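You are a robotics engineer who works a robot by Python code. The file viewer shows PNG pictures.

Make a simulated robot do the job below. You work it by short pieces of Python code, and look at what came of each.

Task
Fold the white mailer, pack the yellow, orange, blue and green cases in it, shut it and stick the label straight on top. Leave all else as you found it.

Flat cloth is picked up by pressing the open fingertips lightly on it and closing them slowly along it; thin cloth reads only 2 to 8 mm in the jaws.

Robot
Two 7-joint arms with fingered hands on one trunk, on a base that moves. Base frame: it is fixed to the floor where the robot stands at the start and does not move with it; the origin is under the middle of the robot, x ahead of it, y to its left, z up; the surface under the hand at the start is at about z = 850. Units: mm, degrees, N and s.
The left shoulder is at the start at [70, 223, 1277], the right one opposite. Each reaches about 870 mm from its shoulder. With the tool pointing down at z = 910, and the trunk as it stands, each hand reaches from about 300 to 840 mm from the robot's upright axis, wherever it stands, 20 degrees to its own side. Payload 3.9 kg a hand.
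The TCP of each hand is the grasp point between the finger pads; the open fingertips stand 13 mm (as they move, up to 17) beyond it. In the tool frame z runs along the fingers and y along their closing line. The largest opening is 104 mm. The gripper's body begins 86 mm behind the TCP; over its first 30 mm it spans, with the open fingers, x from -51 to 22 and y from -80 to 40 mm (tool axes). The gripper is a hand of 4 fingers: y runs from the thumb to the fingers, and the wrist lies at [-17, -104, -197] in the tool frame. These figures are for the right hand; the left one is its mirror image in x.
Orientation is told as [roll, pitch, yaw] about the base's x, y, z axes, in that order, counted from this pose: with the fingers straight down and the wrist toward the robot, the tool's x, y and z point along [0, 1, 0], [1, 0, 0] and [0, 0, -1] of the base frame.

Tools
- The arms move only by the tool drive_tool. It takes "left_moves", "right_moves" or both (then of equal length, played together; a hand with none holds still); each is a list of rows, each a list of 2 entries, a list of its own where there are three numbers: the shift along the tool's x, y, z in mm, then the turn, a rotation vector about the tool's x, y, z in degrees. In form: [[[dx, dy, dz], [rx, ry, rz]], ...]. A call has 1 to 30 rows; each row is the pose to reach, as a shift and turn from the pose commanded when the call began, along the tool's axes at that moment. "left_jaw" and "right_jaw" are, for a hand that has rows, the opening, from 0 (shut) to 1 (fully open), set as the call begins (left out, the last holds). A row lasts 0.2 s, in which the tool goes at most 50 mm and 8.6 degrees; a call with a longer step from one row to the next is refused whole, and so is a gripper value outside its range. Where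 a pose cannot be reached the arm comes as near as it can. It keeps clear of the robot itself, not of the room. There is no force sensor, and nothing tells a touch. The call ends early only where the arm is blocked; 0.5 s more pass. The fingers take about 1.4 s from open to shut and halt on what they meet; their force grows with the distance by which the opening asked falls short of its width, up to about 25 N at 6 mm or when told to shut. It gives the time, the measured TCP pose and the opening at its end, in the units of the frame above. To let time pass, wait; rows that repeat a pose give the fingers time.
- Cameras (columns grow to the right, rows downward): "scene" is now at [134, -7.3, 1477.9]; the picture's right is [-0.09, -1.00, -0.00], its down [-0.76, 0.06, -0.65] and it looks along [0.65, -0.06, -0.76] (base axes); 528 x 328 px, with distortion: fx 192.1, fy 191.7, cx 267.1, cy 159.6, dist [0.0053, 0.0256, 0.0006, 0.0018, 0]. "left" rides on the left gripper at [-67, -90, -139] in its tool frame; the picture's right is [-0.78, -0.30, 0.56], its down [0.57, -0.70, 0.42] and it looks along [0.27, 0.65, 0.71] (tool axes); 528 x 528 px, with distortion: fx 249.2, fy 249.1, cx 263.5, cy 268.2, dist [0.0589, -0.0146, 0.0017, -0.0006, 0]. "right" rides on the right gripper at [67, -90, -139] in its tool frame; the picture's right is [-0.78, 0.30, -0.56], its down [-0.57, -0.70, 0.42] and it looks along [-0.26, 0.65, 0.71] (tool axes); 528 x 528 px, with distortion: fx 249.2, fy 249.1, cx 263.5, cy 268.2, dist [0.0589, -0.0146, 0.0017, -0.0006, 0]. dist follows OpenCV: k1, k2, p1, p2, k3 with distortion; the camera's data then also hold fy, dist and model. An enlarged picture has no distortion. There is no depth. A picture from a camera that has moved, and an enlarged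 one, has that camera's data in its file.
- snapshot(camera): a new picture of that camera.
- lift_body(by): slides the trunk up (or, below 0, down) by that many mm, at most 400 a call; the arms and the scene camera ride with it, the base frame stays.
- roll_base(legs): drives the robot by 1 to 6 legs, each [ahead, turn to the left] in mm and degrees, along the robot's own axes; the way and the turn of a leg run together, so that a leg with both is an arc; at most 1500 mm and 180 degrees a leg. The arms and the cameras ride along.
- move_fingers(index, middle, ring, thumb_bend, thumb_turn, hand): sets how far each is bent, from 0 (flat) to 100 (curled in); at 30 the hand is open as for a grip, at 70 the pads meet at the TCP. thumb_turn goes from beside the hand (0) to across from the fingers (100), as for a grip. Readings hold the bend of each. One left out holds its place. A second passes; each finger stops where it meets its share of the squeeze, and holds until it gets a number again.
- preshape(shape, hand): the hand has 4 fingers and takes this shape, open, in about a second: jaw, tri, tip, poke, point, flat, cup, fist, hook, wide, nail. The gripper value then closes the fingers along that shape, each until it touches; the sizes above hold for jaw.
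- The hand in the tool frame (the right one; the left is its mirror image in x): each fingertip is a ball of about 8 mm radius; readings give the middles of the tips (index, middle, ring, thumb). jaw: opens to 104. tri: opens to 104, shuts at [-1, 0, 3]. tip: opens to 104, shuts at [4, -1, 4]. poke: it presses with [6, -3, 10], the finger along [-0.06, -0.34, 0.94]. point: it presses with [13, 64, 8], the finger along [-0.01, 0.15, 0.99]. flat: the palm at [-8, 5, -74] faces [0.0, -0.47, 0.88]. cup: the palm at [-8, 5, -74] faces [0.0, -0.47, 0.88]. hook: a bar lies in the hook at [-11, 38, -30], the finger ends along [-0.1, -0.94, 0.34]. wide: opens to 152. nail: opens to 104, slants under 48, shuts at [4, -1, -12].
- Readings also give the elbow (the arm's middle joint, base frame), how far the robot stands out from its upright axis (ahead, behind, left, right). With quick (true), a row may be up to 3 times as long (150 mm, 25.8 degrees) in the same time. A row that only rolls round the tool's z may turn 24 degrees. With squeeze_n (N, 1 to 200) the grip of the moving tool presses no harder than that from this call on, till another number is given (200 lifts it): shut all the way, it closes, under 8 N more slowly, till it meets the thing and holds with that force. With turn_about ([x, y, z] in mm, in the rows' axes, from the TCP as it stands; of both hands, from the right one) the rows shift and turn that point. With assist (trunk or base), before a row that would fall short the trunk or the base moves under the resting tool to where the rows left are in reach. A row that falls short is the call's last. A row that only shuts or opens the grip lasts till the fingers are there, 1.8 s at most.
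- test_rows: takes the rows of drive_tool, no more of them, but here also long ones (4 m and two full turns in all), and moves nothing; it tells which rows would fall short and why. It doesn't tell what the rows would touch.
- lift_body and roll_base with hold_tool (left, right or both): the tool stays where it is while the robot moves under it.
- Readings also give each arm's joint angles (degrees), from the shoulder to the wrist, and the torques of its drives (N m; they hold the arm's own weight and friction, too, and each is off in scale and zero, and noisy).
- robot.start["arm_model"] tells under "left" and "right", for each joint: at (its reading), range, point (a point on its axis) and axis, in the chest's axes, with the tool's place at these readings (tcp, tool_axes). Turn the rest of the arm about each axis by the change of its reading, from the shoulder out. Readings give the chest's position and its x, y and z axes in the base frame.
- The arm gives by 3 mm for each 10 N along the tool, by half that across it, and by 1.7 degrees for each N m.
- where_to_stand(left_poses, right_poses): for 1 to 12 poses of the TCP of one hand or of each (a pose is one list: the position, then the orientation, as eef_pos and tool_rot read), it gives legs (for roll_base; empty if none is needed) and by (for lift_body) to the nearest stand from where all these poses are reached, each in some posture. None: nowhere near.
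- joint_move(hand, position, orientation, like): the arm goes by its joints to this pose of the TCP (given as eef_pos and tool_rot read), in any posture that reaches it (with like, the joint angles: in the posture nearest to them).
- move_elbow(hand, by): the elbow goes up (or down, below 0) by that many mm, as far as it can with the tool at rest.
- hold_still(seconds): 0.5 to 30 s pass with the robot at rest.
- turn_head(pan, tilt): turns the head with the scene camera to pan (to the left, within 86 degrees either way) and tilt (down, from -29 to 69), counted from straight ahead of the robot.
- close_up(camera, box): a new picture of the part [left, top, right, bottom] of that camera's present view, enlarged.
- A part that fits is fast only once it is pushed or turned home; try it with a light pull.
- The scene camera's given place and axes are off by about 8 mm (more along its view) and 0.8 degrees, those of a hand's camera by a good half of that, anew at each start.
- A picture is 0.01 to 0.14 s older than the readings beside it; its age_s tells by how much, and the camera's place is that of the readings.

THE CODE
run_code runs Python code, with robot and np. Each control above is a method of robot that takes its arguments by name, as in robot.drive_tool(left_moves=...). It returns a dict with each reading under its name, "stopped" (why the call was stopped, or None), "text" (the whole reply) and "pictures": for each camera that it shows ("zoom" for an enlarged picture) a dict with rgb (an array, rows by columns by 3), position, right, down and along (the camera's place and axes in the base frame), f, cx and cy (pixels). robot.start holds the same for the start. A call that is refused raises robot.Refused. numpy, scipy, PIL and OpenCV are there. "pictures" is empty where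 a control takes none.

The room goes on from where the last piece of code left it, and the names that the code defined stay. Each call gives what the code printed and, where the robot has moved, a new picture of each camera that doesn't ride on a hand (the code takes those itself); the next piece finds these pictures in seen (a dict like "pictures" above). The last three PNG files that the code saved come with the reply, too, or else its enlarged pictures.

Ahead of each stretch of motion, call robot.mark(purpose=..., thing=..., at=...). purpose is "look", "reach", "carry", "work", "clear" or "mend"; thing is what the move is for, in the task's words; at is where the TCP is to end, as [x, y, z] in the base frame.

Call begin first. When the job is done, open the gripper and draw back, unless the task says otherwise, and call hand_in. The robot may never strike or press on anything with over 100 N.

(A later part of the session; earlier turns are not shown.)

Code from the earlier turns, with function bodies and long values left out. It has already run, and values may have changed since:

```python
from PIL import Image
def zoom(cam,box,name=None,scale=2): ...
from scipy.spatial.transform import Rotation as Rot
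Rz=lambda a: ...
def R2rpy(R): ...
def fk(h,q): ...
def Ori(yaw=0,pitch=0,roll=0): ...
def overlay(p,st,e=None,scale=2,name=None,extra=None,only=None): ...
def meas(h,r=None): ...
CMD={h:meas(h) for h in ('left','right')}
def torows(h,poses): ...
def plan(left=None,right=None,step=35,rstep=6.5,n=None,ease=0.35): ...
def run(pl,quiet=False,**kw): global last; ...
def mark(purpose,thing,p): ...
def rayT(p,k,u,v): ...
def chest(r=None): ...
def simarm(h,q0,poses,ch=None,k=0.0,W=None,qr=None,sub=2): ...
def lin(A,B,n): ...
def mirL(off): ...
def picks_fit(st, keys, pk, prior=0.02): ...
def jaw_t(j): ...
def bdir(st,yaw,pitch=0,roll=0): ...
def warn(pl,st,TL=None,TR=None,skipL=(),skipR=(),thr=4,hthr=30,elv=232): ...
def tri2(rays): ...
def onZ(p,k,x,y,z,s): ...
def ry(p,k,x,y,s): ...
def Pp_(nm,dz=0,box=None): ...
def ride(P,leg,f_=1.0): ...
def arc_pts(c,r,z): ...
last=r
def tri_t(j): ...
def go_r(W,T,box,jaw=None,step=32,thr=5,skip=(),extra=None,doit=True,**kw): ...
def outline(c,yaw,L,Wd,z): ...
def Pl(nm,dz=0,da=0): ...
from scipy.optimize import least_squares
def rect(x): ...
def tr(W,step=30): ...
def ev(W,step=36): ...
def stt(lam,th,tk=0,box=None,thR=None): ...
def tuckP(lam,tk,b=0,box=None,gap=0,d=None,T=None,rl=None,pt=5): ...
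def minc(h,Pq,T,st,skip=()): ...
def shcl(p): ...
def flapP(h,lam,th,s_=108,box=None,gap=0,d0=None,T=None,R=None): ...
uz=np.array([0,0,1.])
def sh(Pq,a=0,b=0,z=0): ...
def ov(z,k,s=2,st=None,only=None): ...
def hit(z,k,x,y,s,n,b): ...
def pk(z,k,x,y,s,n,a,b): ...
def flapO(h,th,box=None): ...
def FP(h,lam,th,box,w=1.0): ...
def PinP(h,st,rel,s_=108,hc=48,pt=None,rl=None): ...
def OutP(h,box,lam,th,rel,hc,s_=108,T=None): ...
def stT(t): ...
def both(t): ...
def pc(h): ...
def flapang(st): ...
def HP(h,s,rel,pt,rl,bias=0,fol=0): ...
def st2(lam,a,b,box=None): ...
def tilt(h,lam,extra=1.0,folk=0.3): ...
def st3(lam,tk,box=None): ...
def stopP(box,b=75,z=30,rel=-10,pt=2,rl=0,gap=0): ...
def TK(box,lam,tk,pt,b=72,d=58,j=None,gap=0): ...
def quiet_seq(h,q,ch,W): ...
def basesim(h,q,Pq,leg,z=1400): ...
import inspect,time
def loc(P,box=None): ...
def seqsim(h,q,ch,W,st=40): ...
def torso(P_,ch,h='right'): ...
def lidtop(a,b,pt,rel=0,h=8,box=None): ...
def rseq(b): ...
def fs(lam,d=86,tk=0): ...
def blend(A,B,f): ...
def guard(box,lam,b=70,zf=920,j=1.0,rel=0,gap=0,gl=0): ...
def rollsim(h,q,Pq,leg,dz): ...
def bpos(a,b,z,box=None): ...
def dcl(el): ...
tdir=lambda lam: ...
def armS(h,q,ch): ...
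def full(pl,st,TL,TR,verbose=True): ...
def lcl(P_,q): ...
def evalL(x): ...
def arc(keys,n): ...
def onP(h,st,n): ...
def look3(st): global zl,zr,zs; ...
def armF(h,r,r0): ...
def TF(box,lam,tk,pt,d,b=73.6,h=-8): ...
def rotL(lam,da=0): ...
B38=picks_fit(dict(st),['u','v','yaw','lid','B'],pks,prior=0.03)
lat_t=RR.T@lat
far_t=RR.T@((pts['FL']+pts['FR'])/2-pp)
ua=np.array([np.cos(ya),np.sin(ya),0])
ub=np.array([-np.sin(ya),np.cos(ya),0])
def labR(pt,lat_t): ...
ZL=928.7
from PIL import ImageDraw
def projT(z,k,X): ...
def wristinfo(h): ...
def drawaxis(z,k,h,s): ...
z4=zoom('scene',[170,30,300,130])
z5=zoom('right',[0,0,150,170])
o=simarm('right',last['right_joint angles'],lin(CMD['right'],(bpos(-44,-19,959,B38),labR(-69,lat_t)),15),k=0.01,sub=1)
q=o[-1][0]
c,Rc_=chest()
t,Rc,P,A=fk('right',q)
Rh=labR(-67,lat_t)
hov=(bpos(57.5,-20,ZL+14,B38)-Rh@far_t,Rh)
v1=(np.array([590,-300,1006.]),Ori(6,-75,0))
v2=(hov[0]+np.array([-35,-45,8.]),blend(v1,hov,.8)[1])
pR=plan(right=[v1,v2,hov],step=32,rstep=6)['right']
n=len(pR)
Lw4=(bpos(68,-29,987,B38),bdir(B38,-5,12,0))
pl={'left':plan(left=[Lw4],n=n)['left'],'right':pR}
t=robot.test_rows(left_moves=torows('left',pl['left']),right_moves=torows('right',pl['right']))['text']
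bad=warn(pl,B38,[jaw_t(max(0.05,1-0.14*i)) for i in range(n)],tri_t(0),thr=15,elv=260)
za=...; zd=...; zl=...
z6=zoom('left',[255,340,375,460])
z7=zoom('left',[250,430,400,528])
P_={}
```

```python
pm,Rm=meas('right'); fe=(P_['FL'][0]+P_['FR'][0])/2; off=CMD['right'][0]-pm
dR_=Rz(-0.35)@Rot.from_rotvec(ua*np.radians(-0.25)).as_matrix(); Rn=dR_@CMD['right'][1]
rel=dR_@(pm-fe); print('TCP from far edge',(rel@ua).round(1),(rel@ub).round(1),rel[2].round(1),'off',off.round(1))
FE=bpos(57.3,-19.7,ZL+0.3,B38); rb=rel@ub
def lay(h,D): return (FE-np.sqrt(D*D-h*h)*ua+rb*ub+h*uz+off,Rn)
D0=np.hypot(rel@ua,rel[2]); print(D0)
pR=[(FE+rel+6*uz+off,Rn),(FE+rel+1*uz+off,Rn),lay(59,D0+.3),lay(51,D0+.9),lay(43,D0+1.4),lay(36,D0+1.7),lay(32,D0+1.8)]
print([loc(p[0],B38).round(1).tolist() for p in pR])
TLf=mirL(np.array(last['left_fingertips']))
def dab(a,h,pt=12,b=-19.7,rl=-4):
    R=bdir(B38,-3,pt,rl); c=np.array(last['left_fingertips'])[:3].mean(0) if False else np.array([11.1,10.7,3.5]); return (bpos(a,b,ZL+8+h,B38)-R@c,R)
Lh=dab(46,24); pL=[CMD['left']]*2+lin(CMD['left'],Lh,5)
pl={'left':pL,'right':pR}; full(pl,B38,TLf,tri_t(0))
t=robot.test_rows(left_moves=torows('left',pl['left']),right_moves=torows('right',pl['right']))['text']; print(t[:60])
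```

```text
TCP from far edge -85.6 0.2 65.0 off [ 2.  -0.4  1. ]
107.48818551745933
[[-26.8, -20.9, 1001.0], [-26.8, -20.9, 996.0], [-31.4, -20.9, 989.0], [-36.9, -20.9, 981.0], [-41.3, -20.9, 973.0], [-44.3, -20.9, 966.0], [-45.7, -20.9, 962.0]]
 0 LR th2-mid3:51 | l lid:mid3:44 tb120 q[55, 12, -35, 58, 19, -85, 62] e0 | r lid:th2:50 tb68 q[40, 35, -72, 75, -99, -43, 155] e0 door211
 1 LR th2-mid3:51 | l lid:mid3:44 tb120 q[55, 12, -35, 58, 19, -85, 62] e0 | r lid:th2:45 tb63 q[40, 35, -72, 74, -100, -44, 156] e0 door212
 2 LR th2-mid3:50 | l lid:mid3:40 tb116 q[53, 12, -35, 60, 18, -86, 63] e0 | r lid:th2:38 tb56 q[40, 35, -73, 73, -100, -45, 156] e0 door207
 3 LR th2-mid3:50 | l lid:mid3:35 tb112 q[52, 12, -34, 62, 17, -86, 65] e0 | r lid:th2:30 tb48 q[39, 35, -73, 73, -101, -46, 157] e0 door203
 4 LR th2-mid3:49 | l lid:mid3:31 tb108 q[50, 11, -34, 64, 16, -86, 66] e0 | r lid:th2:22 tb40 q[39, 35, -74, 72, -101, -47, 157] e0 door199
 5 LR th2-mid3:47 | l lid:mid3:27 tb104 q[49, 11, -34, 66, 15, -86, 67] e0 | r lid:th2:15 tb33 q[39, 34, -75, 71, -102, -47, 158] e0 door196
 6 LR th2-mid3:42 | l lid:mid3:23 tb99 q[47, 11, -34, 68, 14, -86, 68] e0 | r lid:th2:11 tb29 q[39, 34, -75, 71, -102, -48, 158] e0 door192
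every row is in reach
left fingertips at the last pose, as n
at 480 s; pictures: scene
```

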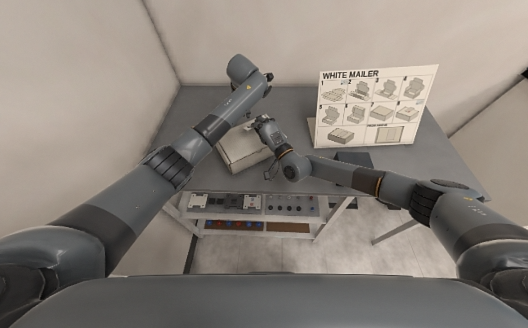

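```python
pl['right']=[sh(P_2,-min(1,0.3*i),0,0) for i,P_2 in enumerate(pR)]
mark('carry','label',pl['right'][-1][0]); run(pl)
za=zoom('right',[150,240,390,480]); zd=zoom('scene',[215,105,295,175]); zl=zoom('left',[200,200,528,528])
Image.fromarray(ov(za,'R',2)).save('a.png'); Image.fromarray(ov(zd,'S',2.5)).save('b.png'); Image.fromarray(ov(zl,'L',2)).save('c.png')
```

```text
t=481.4 stopped=None
 left: p=[818.5  14.4 965.6] rpy=[-3.7 12.1 30.1] w=5.2 jaw bend=[68.0, 68.0, 68.0, 68.0, 100.0] q=[ 48  13 -36  69  16 -87  69] el=[ 440.  161. 1128.]
 right: p=[743.6 -22.4 960.5] rpy=[ -5.7 -66.6  39.5] w=0.0 tri bend=[71.0, 71.0, 100.0, 70.0, 100.0] q=[  38   35  -74   72 -102  -47  157] el=[ 416. -414. 1112.]
 base=[138.3 -82.1] hd=2.4 chest z=1299.7
 dev left [-1.1 -1.3 -1.5] [0.2 0.2 0. ]
 dev right [-1.8 -0.9 -1.5] [-0.3  0.1 -0.5]
at 481 s; pictures: scene, a.png, b.png, c.png
```

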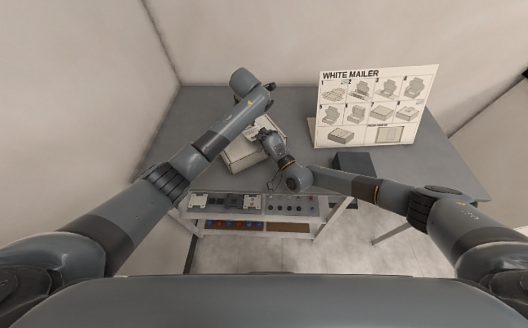

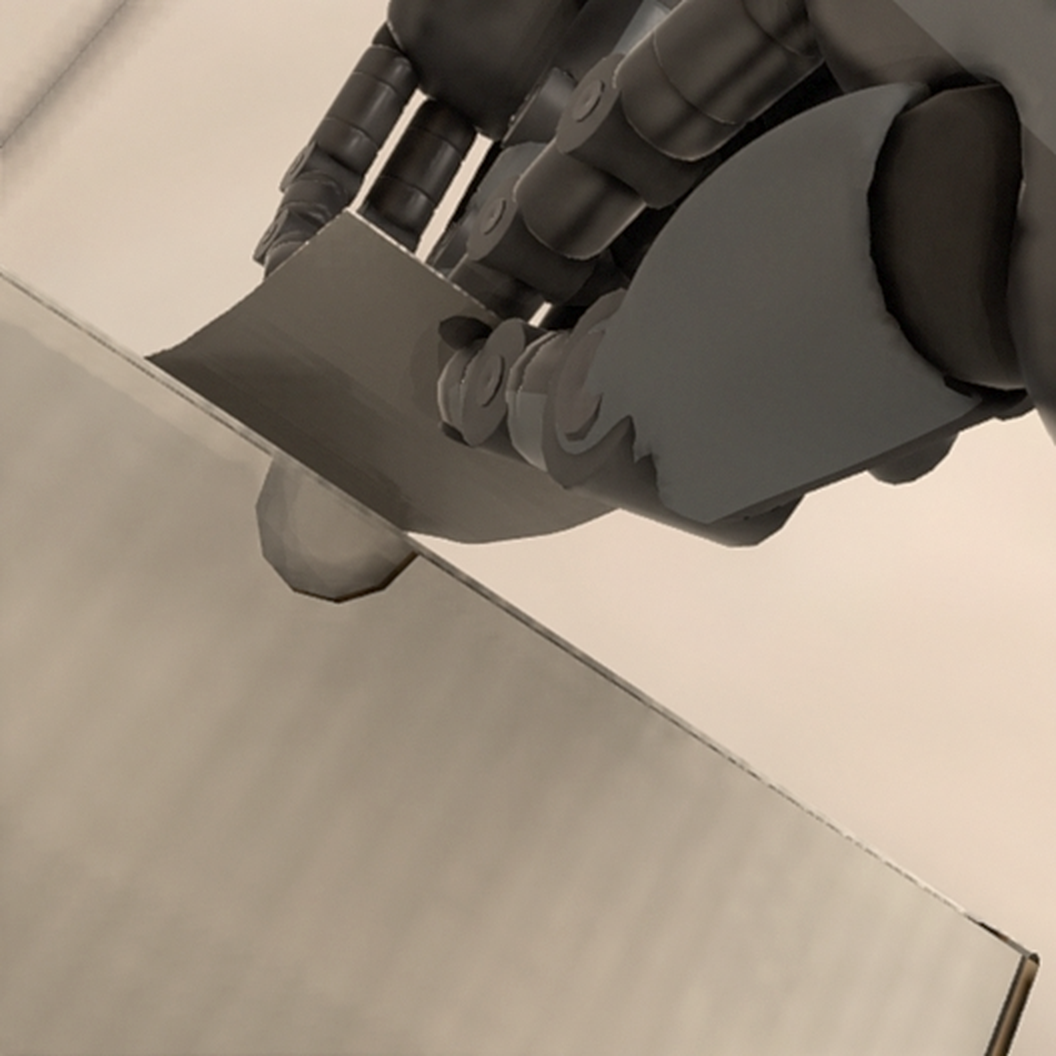

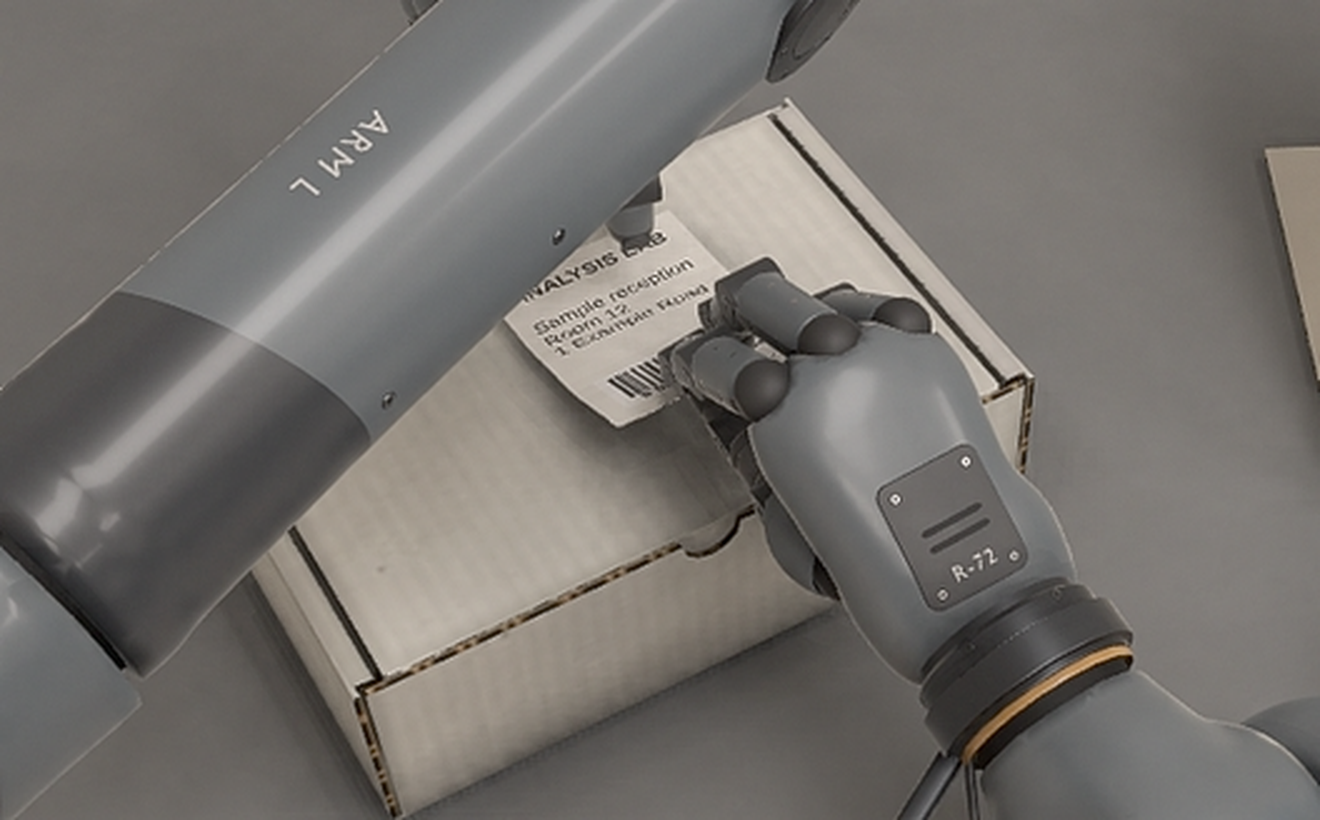

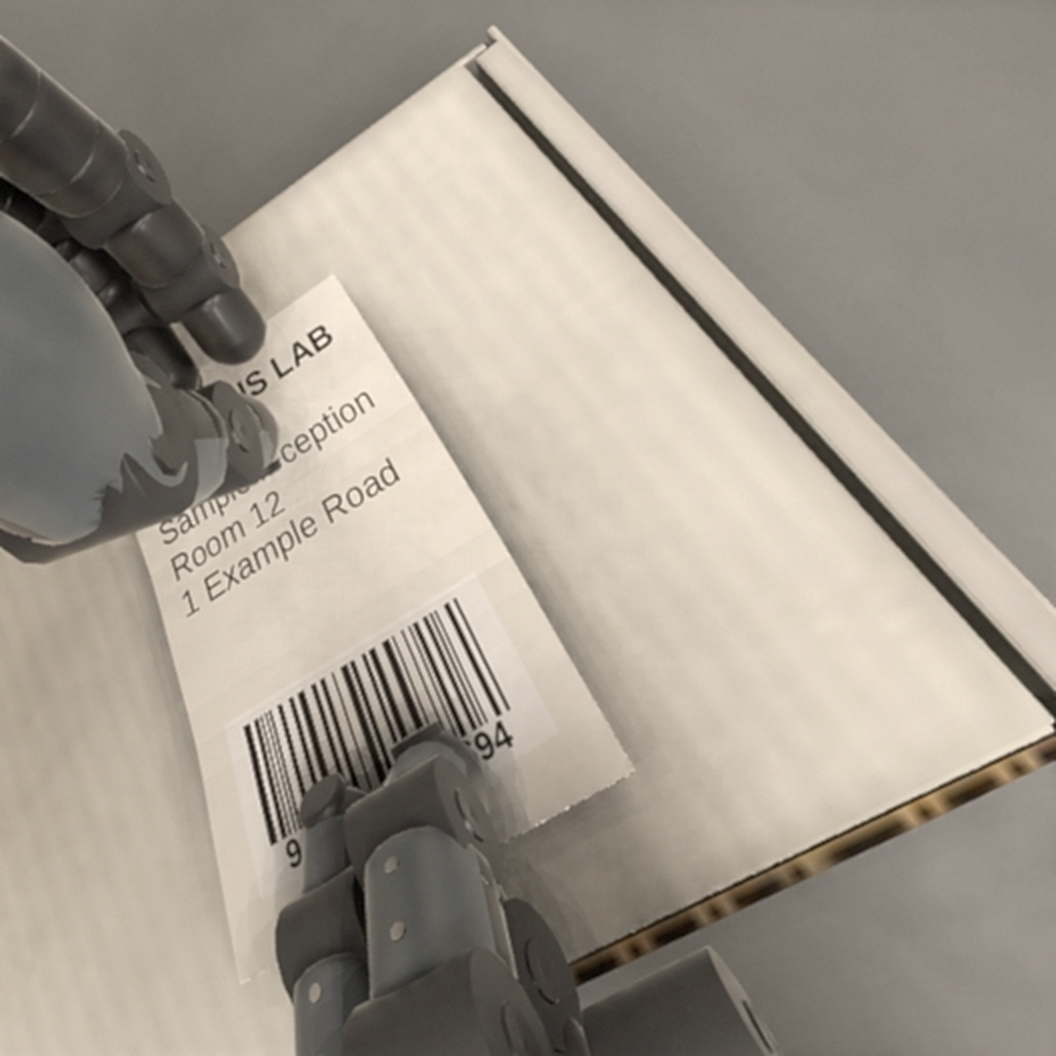

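```python
FRc=onZ(zl,'L',333,275,ZL+.4,2); NLc,e=tri2([ry(zl,'L',240,984,2),ry(za,'R',349,208,2),ry(zd,'S',617,428,2.5)])
NRc=onZ(zl,'L',635,773,NLc[2],2)
print('FR',loc(FRc,B38).round(1),'S:',loc(onZ(zd,'S',668,211,ZL+.4,2.5),B38).round(1),'NL',loc(NLc,B38).round(1),round(e,1),'NR',loc(NRc,B38).round(1))
print('far edge',[loc(onZ(zl,'L',x,y,ZL+.4,2),B38).round(1).tolist() for x,y in [(333,275),(272,315)]],'left edge S',[loc(onZ(zd,'S',x,y,ZL+1,2.5),B38).round(1).tolist() for x,y in [(507,319),(520,338)]])
print('lid right edge (L)',[loc(onZ(zl,'L',x,y,ZL,2),B38).round(1).tolist() for x,y in [(468,70),(760,391),(1052,718)]],'back',[loc(onZ(zl,'L',x,y,ZL,2),B38).round(1).tolist() for x,y in [(460,62),(226,234)]])
print(last['left_joint torques']); refL=last
```

```text
FR [ 53.9 -58.5 929.1] S: [ 55.1 -58.2 929.1] NL [-54.2  16.4 962.4] 0.8 NR [-53.9 -59.6 962.4]
far edge [[53.9, -58.5, 929.1], [54.6, -40.0, 929.1]] left edge S [[37.2, 15.7, 929.7], [26.7, 15.8, 929.7]]
lid right edge (L) [[78.1, -114.9, 928.7], [-16.8, -115.7, 928.7], [-77.7, -115.6, 928.7]] back [[81.3, -114.8, 928.7], [81.6, -40.3, 928.7]]
[18.8, 1.93, 4.66, 6.67, -1.12, 0.21, -0.04]
at 481 s; pictures: none, as the robot has not moved
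```

```python
bl=-20.5
Ld=dab(41,-3,b=bl); mark('work','label',Ld[0])
run({'left':[dab(43,11,b=bl),dab(41.5,2,b=bl),Ld]},quiet=True)
print(last['left_fingertips'],armF('left',last,refL)); print(onP('left',B38,'lid').reshape(-1,3))
zl=zoom('left',[200,200,528,528]); Image.fromarray(ov(zl,'L',2)).save('c.png')
za=zoom('right',[150,240,390,480]); Image.fromarray(ov(za,'R',2)).save('a.png')
```

```text
dev left [ 0.  -0.   2.7] [ 0.2 -0.1  0.1]
[[-7.8, 9.5, 2.5], [10.5, 9.3, 2.3], [30.5, 11.7, 1.6], [-0.2, -11.9, 3.4]] [-1.2 -0.6 -5.8]
[[196.9 -38.7 -11.4]
 [196.3 -20.7 -10.4]
 [193.2  -1.1  -9.3]
 [217.4 -30.2 -14.3]]
at 482 s; pictures: scene, c.png, a.png
```

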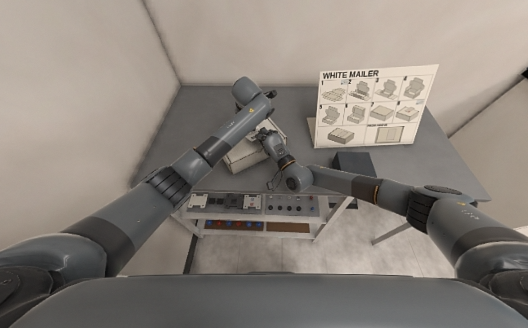

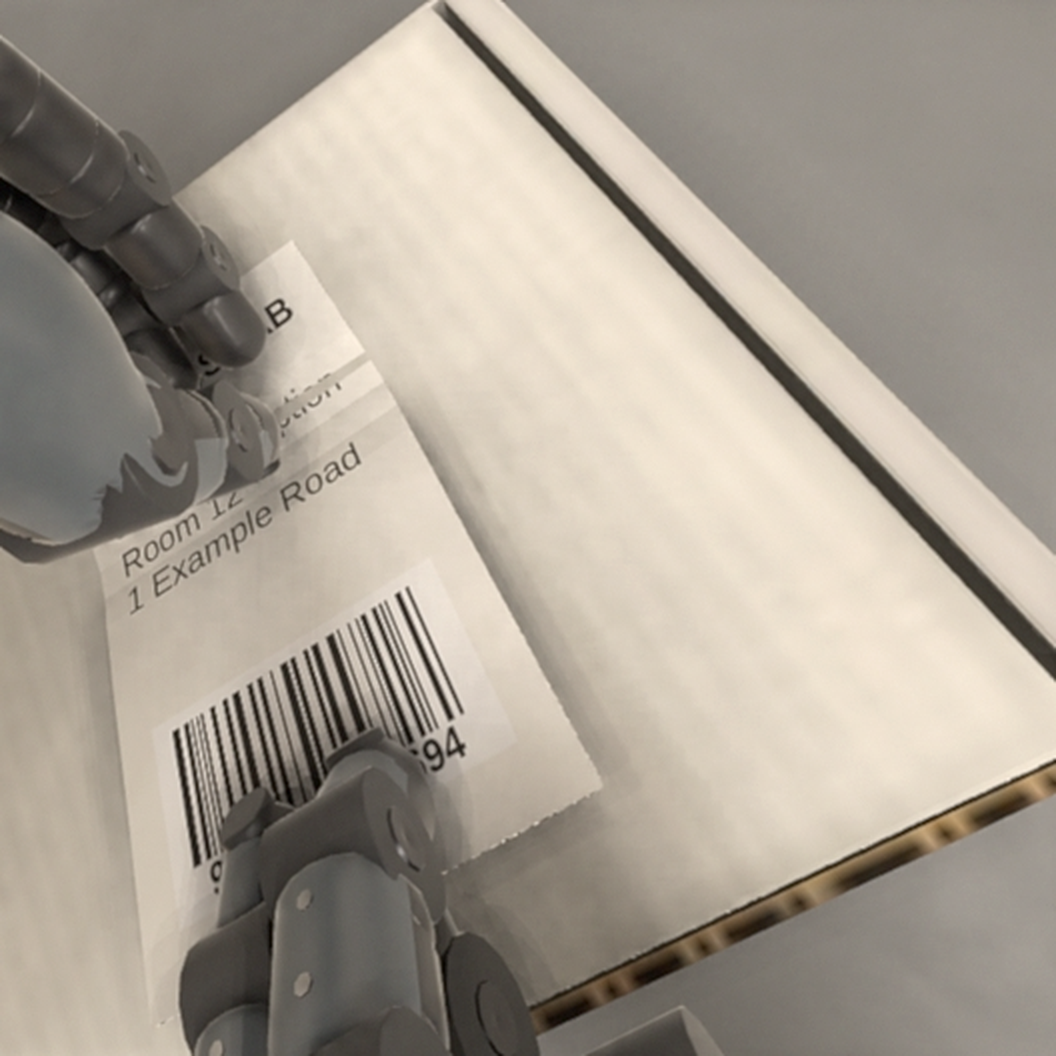

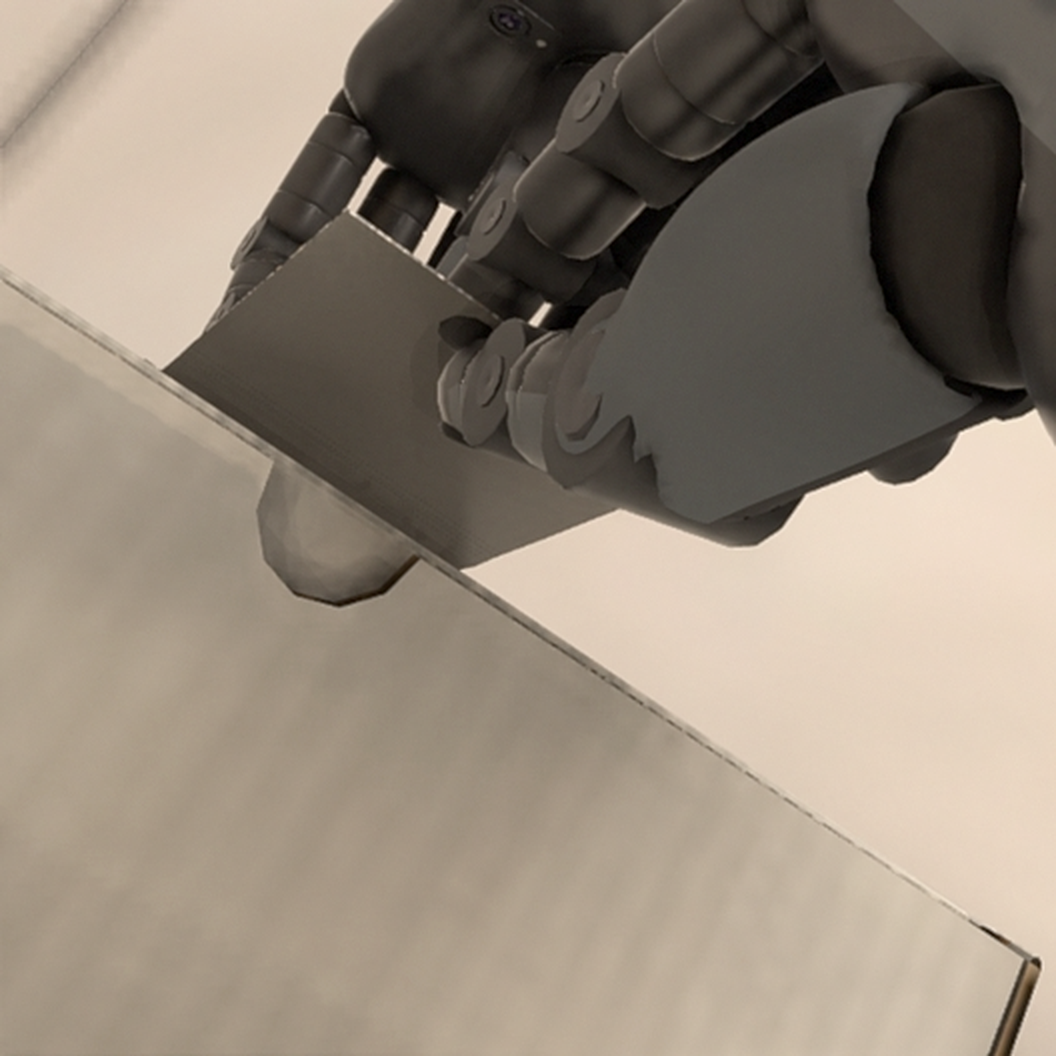

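```python
e=CMD['right']; pR=[e,sh(e,-2,0,0),sh(e,-9,0,1),sh(e,-22,0,3),sh(e,-44,-3,8),sh(e,-70,-10,16),sh(e,-88,-16,22)]
pl={'right':pR}; print([minc('right',P_2,tri_t(.12),B38) for P_2 in pR])
t=robot.test_rows(right_moves=torows('right',pl['right']))['text']; print(t[:40])
mark('clear','label',pR[-1][0]); run(pl,right_jaw=0.12)
za=zoom('right',[130,260,370,500]); zd=zoom('scene',[215,105,295,175]); zl=zoom('left',[200,200,528,528])
Image.fromarray(ov(za,'R',2)).save('a.png'); Image.fromarray(ov(zd,'S',2.5)).save('b.png'); Image.fromarray(ov(zl,'L',2)).save('c.png')
```

```text
[(np.float64(6.9), 'lid:th2'), (np.float64(6.9), 'F:th2'), (np.float64(8.4), 'F:th2'), (np.float64(12.4), 'F:th3'), (np.float64(21.3), 'F:th3'), (np.float64(44.0), 'F:th3'), (np.float64(61.8), 'F:th3')]
every row is in reach
right fingertips a
t=485.9 stopped=None
 left: p=[814.7  11.1 944.2] rpy=[-3.9 11.8 30. ] w=4.0 jaw bend=[67.0, 68.0, 68.0, 68.0, 100.0] q=[ 46  12 -37  67  15 -84  70] el=[ 437.  160. 1120.]
 right: p=[678.8 -84.  982.3] rpy=[ -5.7 -66.6  39.8] w=15.0 tri bend=[65.0, 65.0, 95.0, 64.0, 100.0] q=[  30   50  -74   92 -101  -50  153] el=[ 373. -491. 1135.]
 base=[138.3 -82.1] hd=2.4 chest z=1301.1
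 dev right [-1.6 -1.  -1.7] [-0.3  0.1 -0.2]
at 486 s; pictures: scene, a.png, b.png, c.png
```

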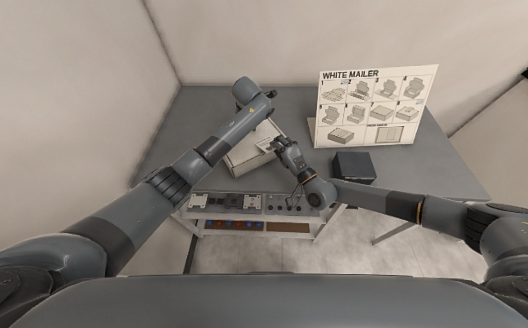

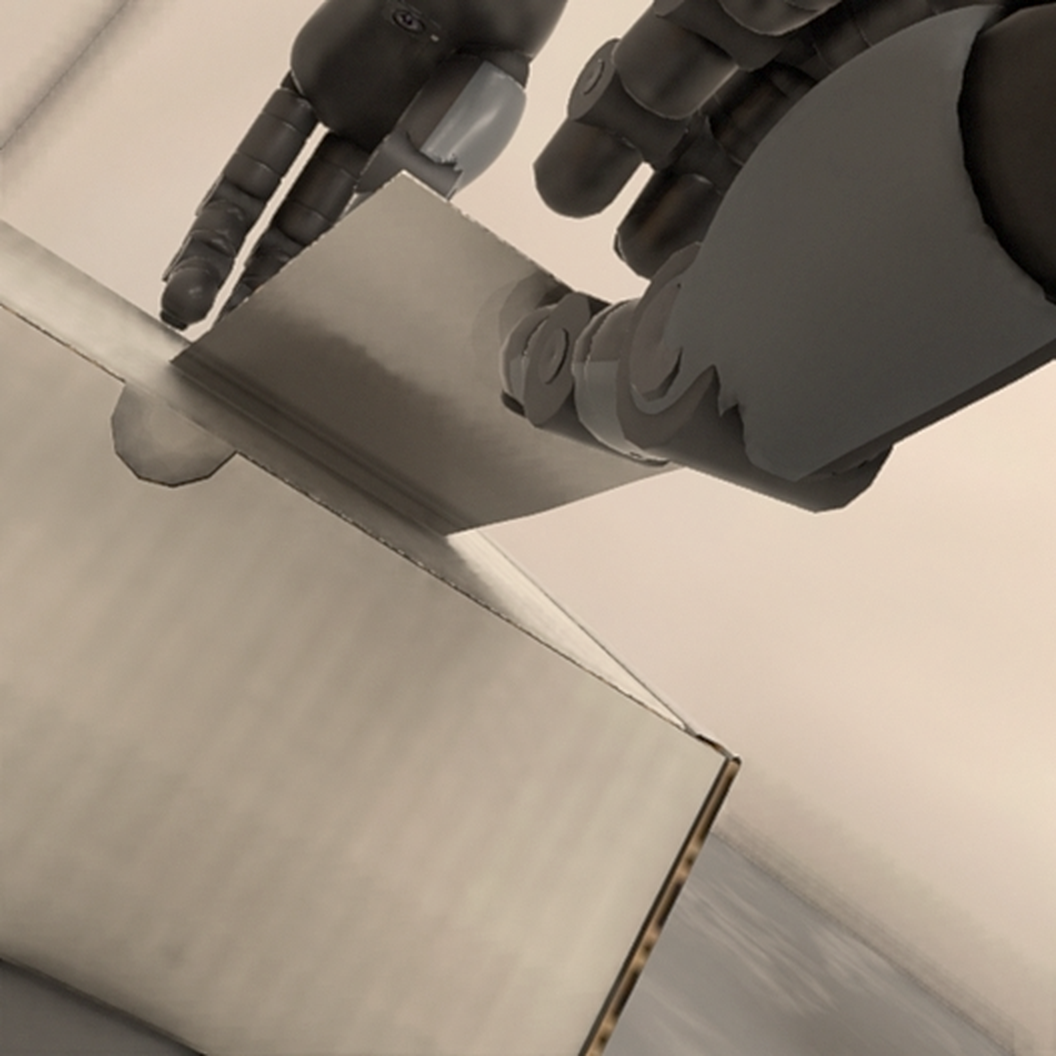

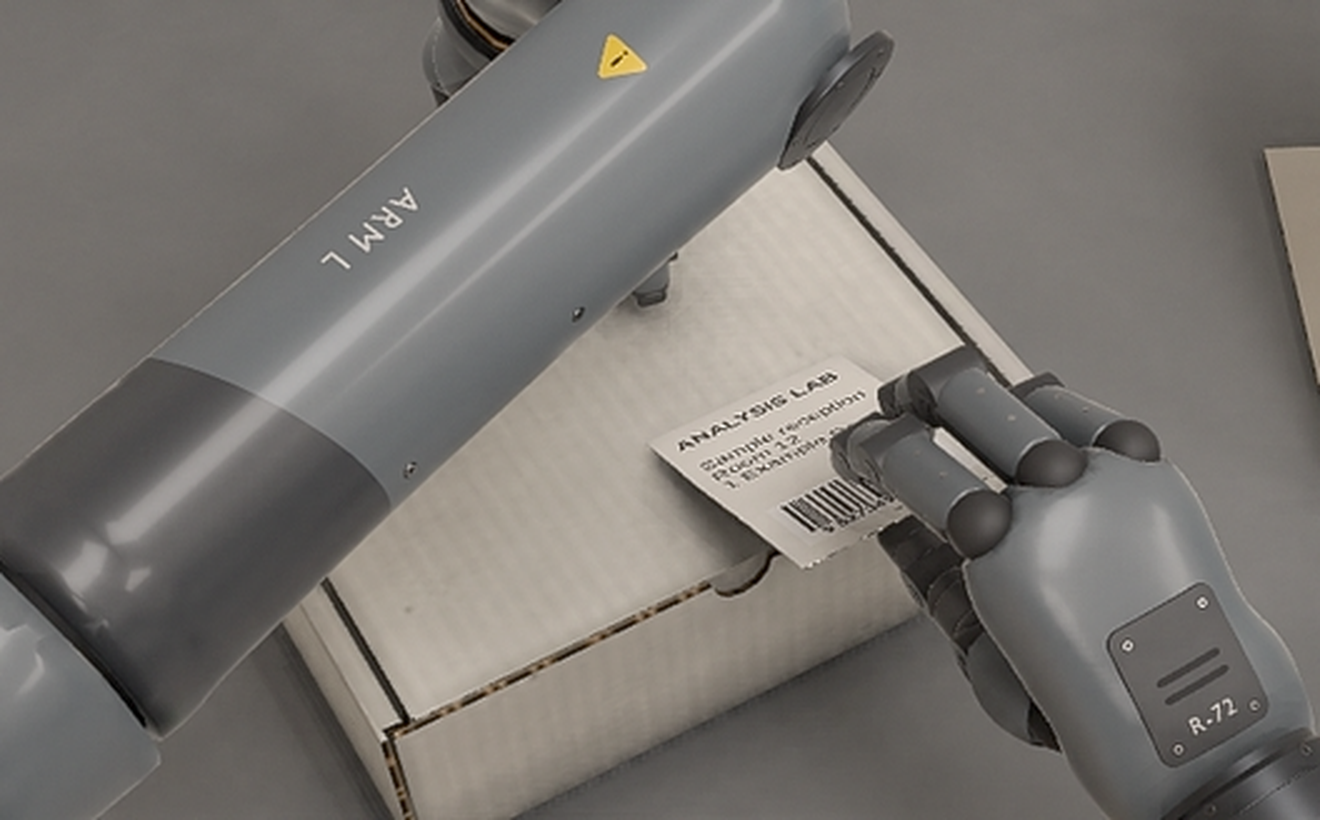

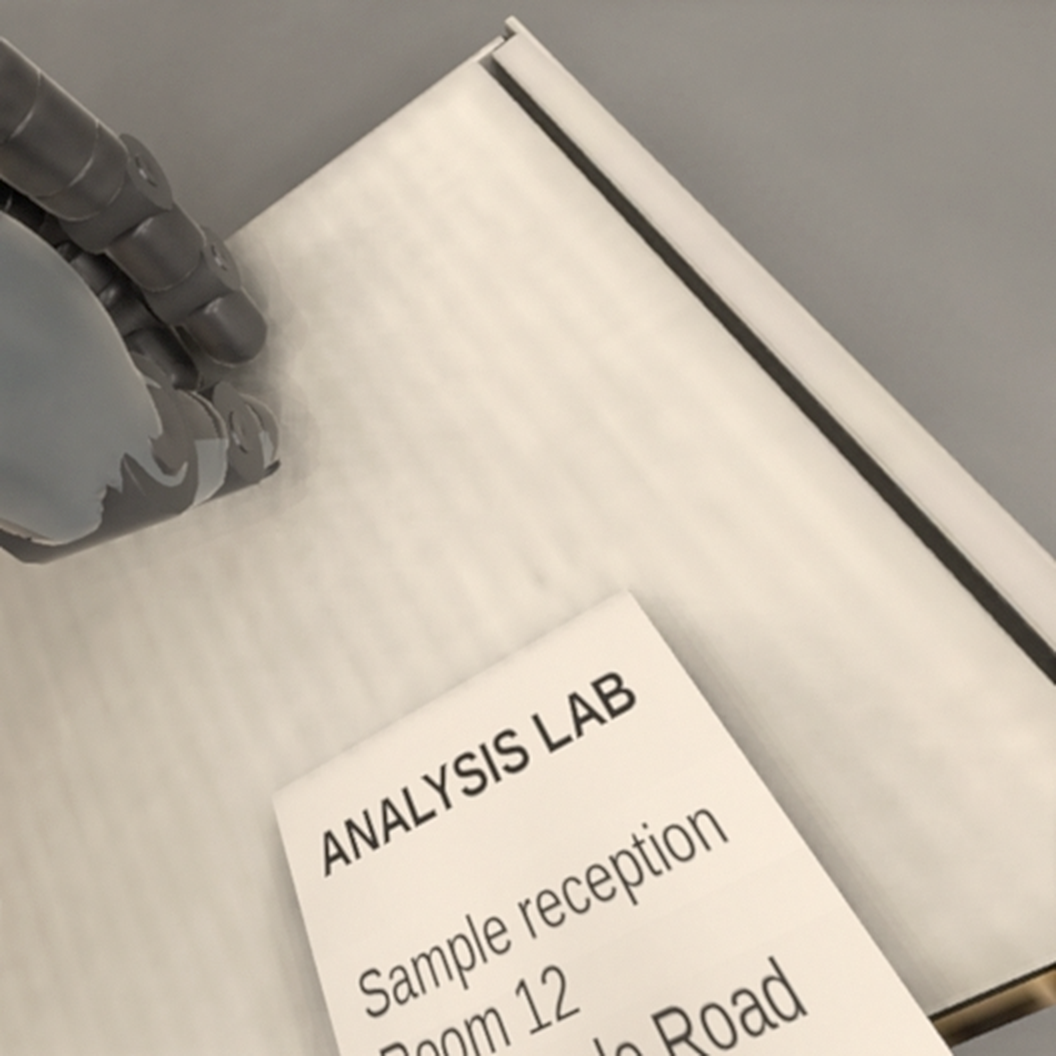

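```python
print(last['right_fingertips'],last['left_fingertips'],armF('left',last,refL),last['right_joint torques']); print(last['text'][-600:])
z8=zoom('right',[225,295,315,385]); z9=zoom('scene',[262,132,290,154]); Lp=robot.snapshot(camera='left')['pictures']['left']
Image.fromarray(ov(z8,'R',2)).save('a.png'); Image.fromarray(ov(z9,'S',2.5)).save('b.png'); Image.fromarray(ov(Lp,'L',2)).save('c.png')
```

```text
[[7.5, 13.8, 3.6], [-11.1, 13.7, 4.0], [-30.2, -7.6, -54.2], [-0.3, -16.9, 2.6]] [[-7.2, 10.5, 4.5], [10.7, 9.8, 4.0], [30.5, 11.7, 1.6], [-0.2, -11.9, 3.4]] [ 0.6  0.1 -6.8] [11.85, 4.56, 7.98, 4.94, 0.23, -0.95, 0.22]
7.5, 13.8, 3.6], [-11.1, 13.7, 4.0], [-30.2, -7.6, -54.2], [-0.3, -16.9, 2.6]]
right_joint angles: [30.0, 50.2, -73.5, 91.7, -101.3, -49.7, 152.7]
right_joint torques: [11.85, 4.56, 7.98, 4.94, 0.23, -0.95, 0.22]
right_elbow: [209.0, -579.6, 1134.7]
right joints allow a turn about the tool's z of: [170.0, -170.0]
trunk travel left (down, up): [-754.0, 186.0]
robot x, y, heading: [107.4, -119.7, -15.0]
stands out: [737.0, 243.0, 310.0, 484.0]
chest position: [106.6, -123.0, 1301.1]
chest axes: [[0.9661, -0.2581, 0.0008], [0.2581, 0.9661, 0.0002], [-0.0009, 0.0, 1.0]]
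head pan, tilt: [0.0, 55.1]
at 486 s; pictures: a.png, b.png, c.png
```

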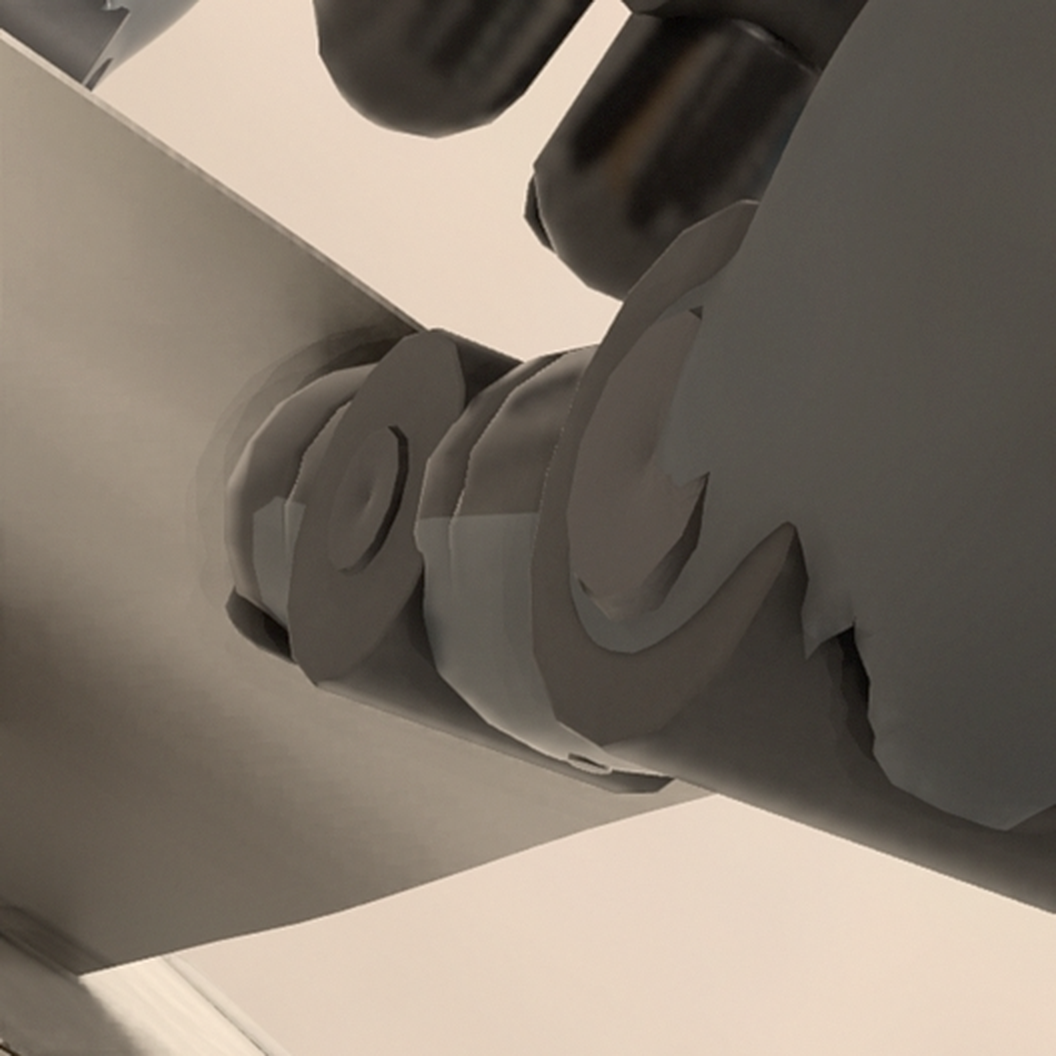

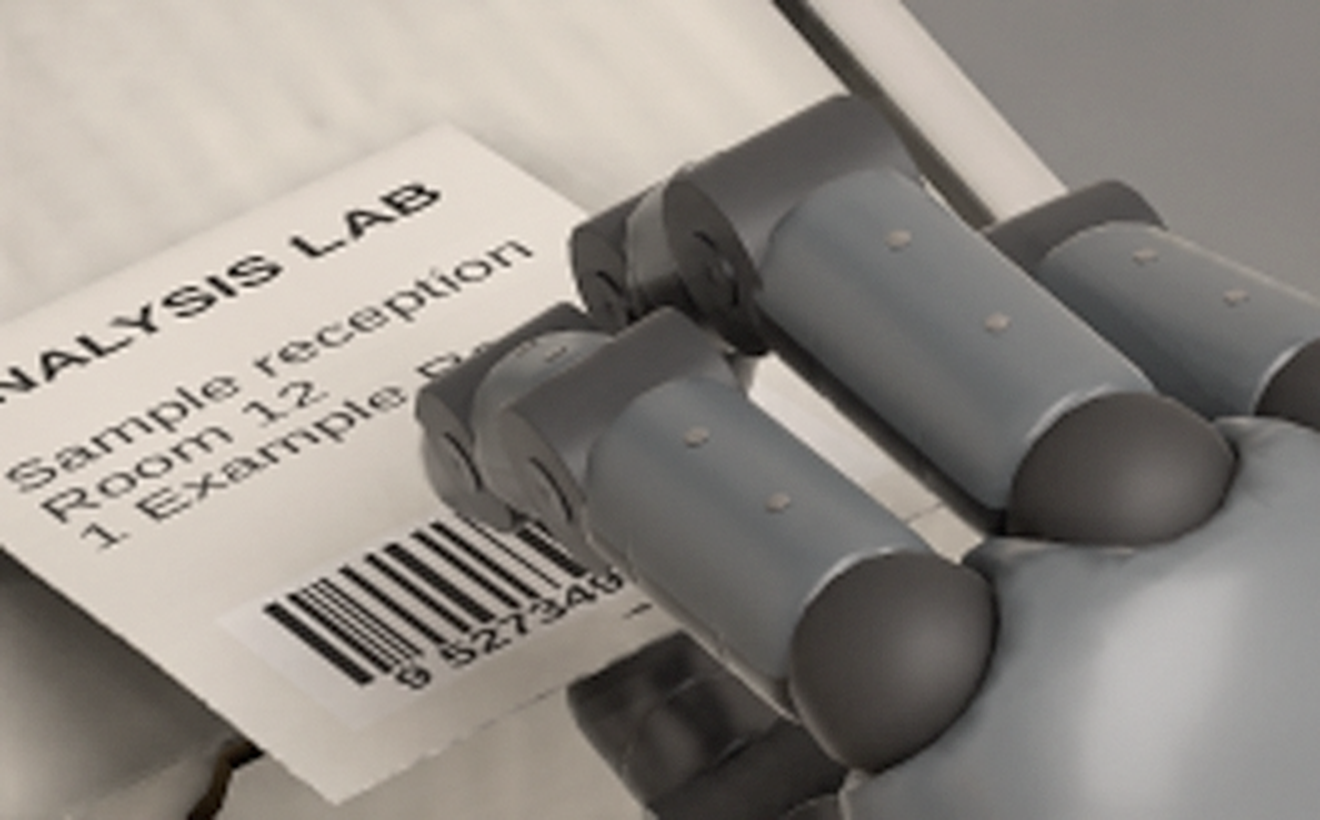

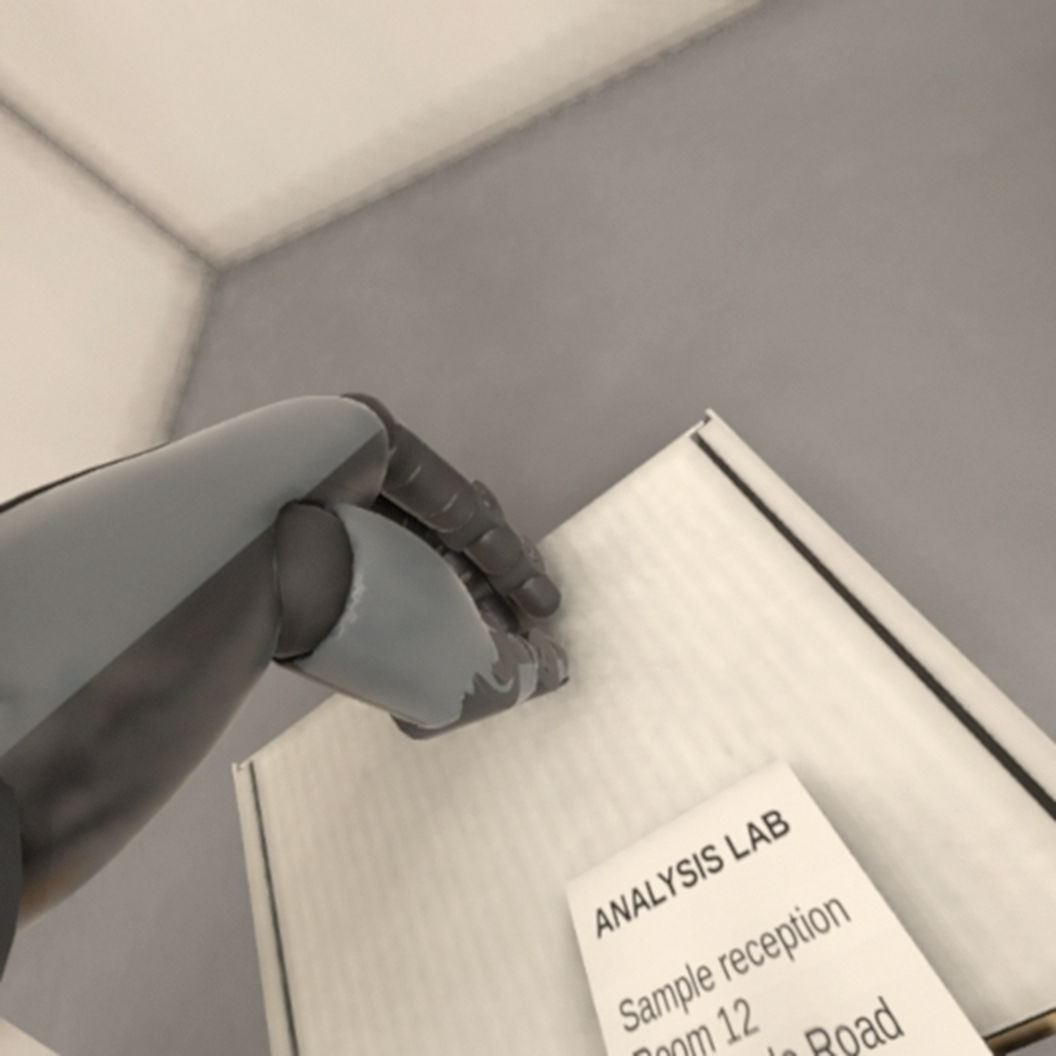

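```python
pp,RR=meas('right')
NL2,e1=tri2([ry(zd,'S',803,568,2.5),ry(za,'R',404,171,2)]); FL2,e2=tri2([ry(zd,'S',650,443,2.5),ry(za,'R',171,361,2),ry(zl,'L',273,795,2)]); FR2,e3=tri2([ry(zd,'S',842,357,2.5),ry(za,'R',444,536,2),ry(zl,'L',628,589,2)])
for nm,X,e in (('NL',NL2,e1),('FL',FL2,e2),('FR',FR2,e3)): print(nm,loc(X,B38).round(1),round(e,1),'tool',(RR.T@(X-pp)).round(1))
o,d=ry(z9,'S',637,610,2.5); th=pp+RR@np.array(last['right_fingertips'][3]); X=o+d*((th-o)@d-6); print('spot',(RR.T@(X-pp)).round(1))
pks=[pk(zl,'L',480,60,2,'lid',153.5,-113),pk(Lp,'L',250,763,2,'lid',153.5,113),pk(zd,'S',410,719,2.5,'lid',310.5,113),pk(zd,'S',396,736,2.5,'F',-154.2,121),pk(zd,'S',714,587,2.5,'F',-154.2,11.5),pk(zd,'S',771,556,2.5,'F',-154.2,-11.5),
 pk(za,'R',125,380,2,'F',-154.2,11.5),pk(za,'R',236,452,2,'F',-154.2,-11.5),pk(za,'R',724,759,2,'F',-154.2,-121)]
B39=picks_fit(B38,['u','v','yaw'],pks); print(loc([B39['u'],B39['v'],0],B38).round(1)); print(onP('left',B39,'lid').reshape(-1,3))
z8=zoom('right',[150,300,240,390]); z10=zoom('left',[260,300,340,380]); Image.fromarray(np.hstack([ov(z8,'R',1.5),ov(z10,'L',1.5)])).save('a.png')
```

```text
NL [-141.8   -0.   976.7] 0.2 tool [37.2 -5.4 -2.1]
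FL [-39.3   0.5 929.7] 0.7 tool [ 36.8  -8.1 110.5]
FR [-38.8 -75.  929.3] 0.6 tool [-38.6 -11.9 110.4]
spot [ 0.2 -6.1  2.4]
{'u': 755.0, 'v': 9.5, 'yaw': 33.0} [1.2 4.2 1.3 0.7 1.5 0.5 0.2 1.1 0.7]
[-21.8  -0.1   0. ]
[[176.5 -38.6 -10.6]
 [176.4 -20.9 -10. ]
 [173.3  -1.4 -10.7]
 [197.6 -30.5 -15.7]]
at 486 s; pictures: a.png
```

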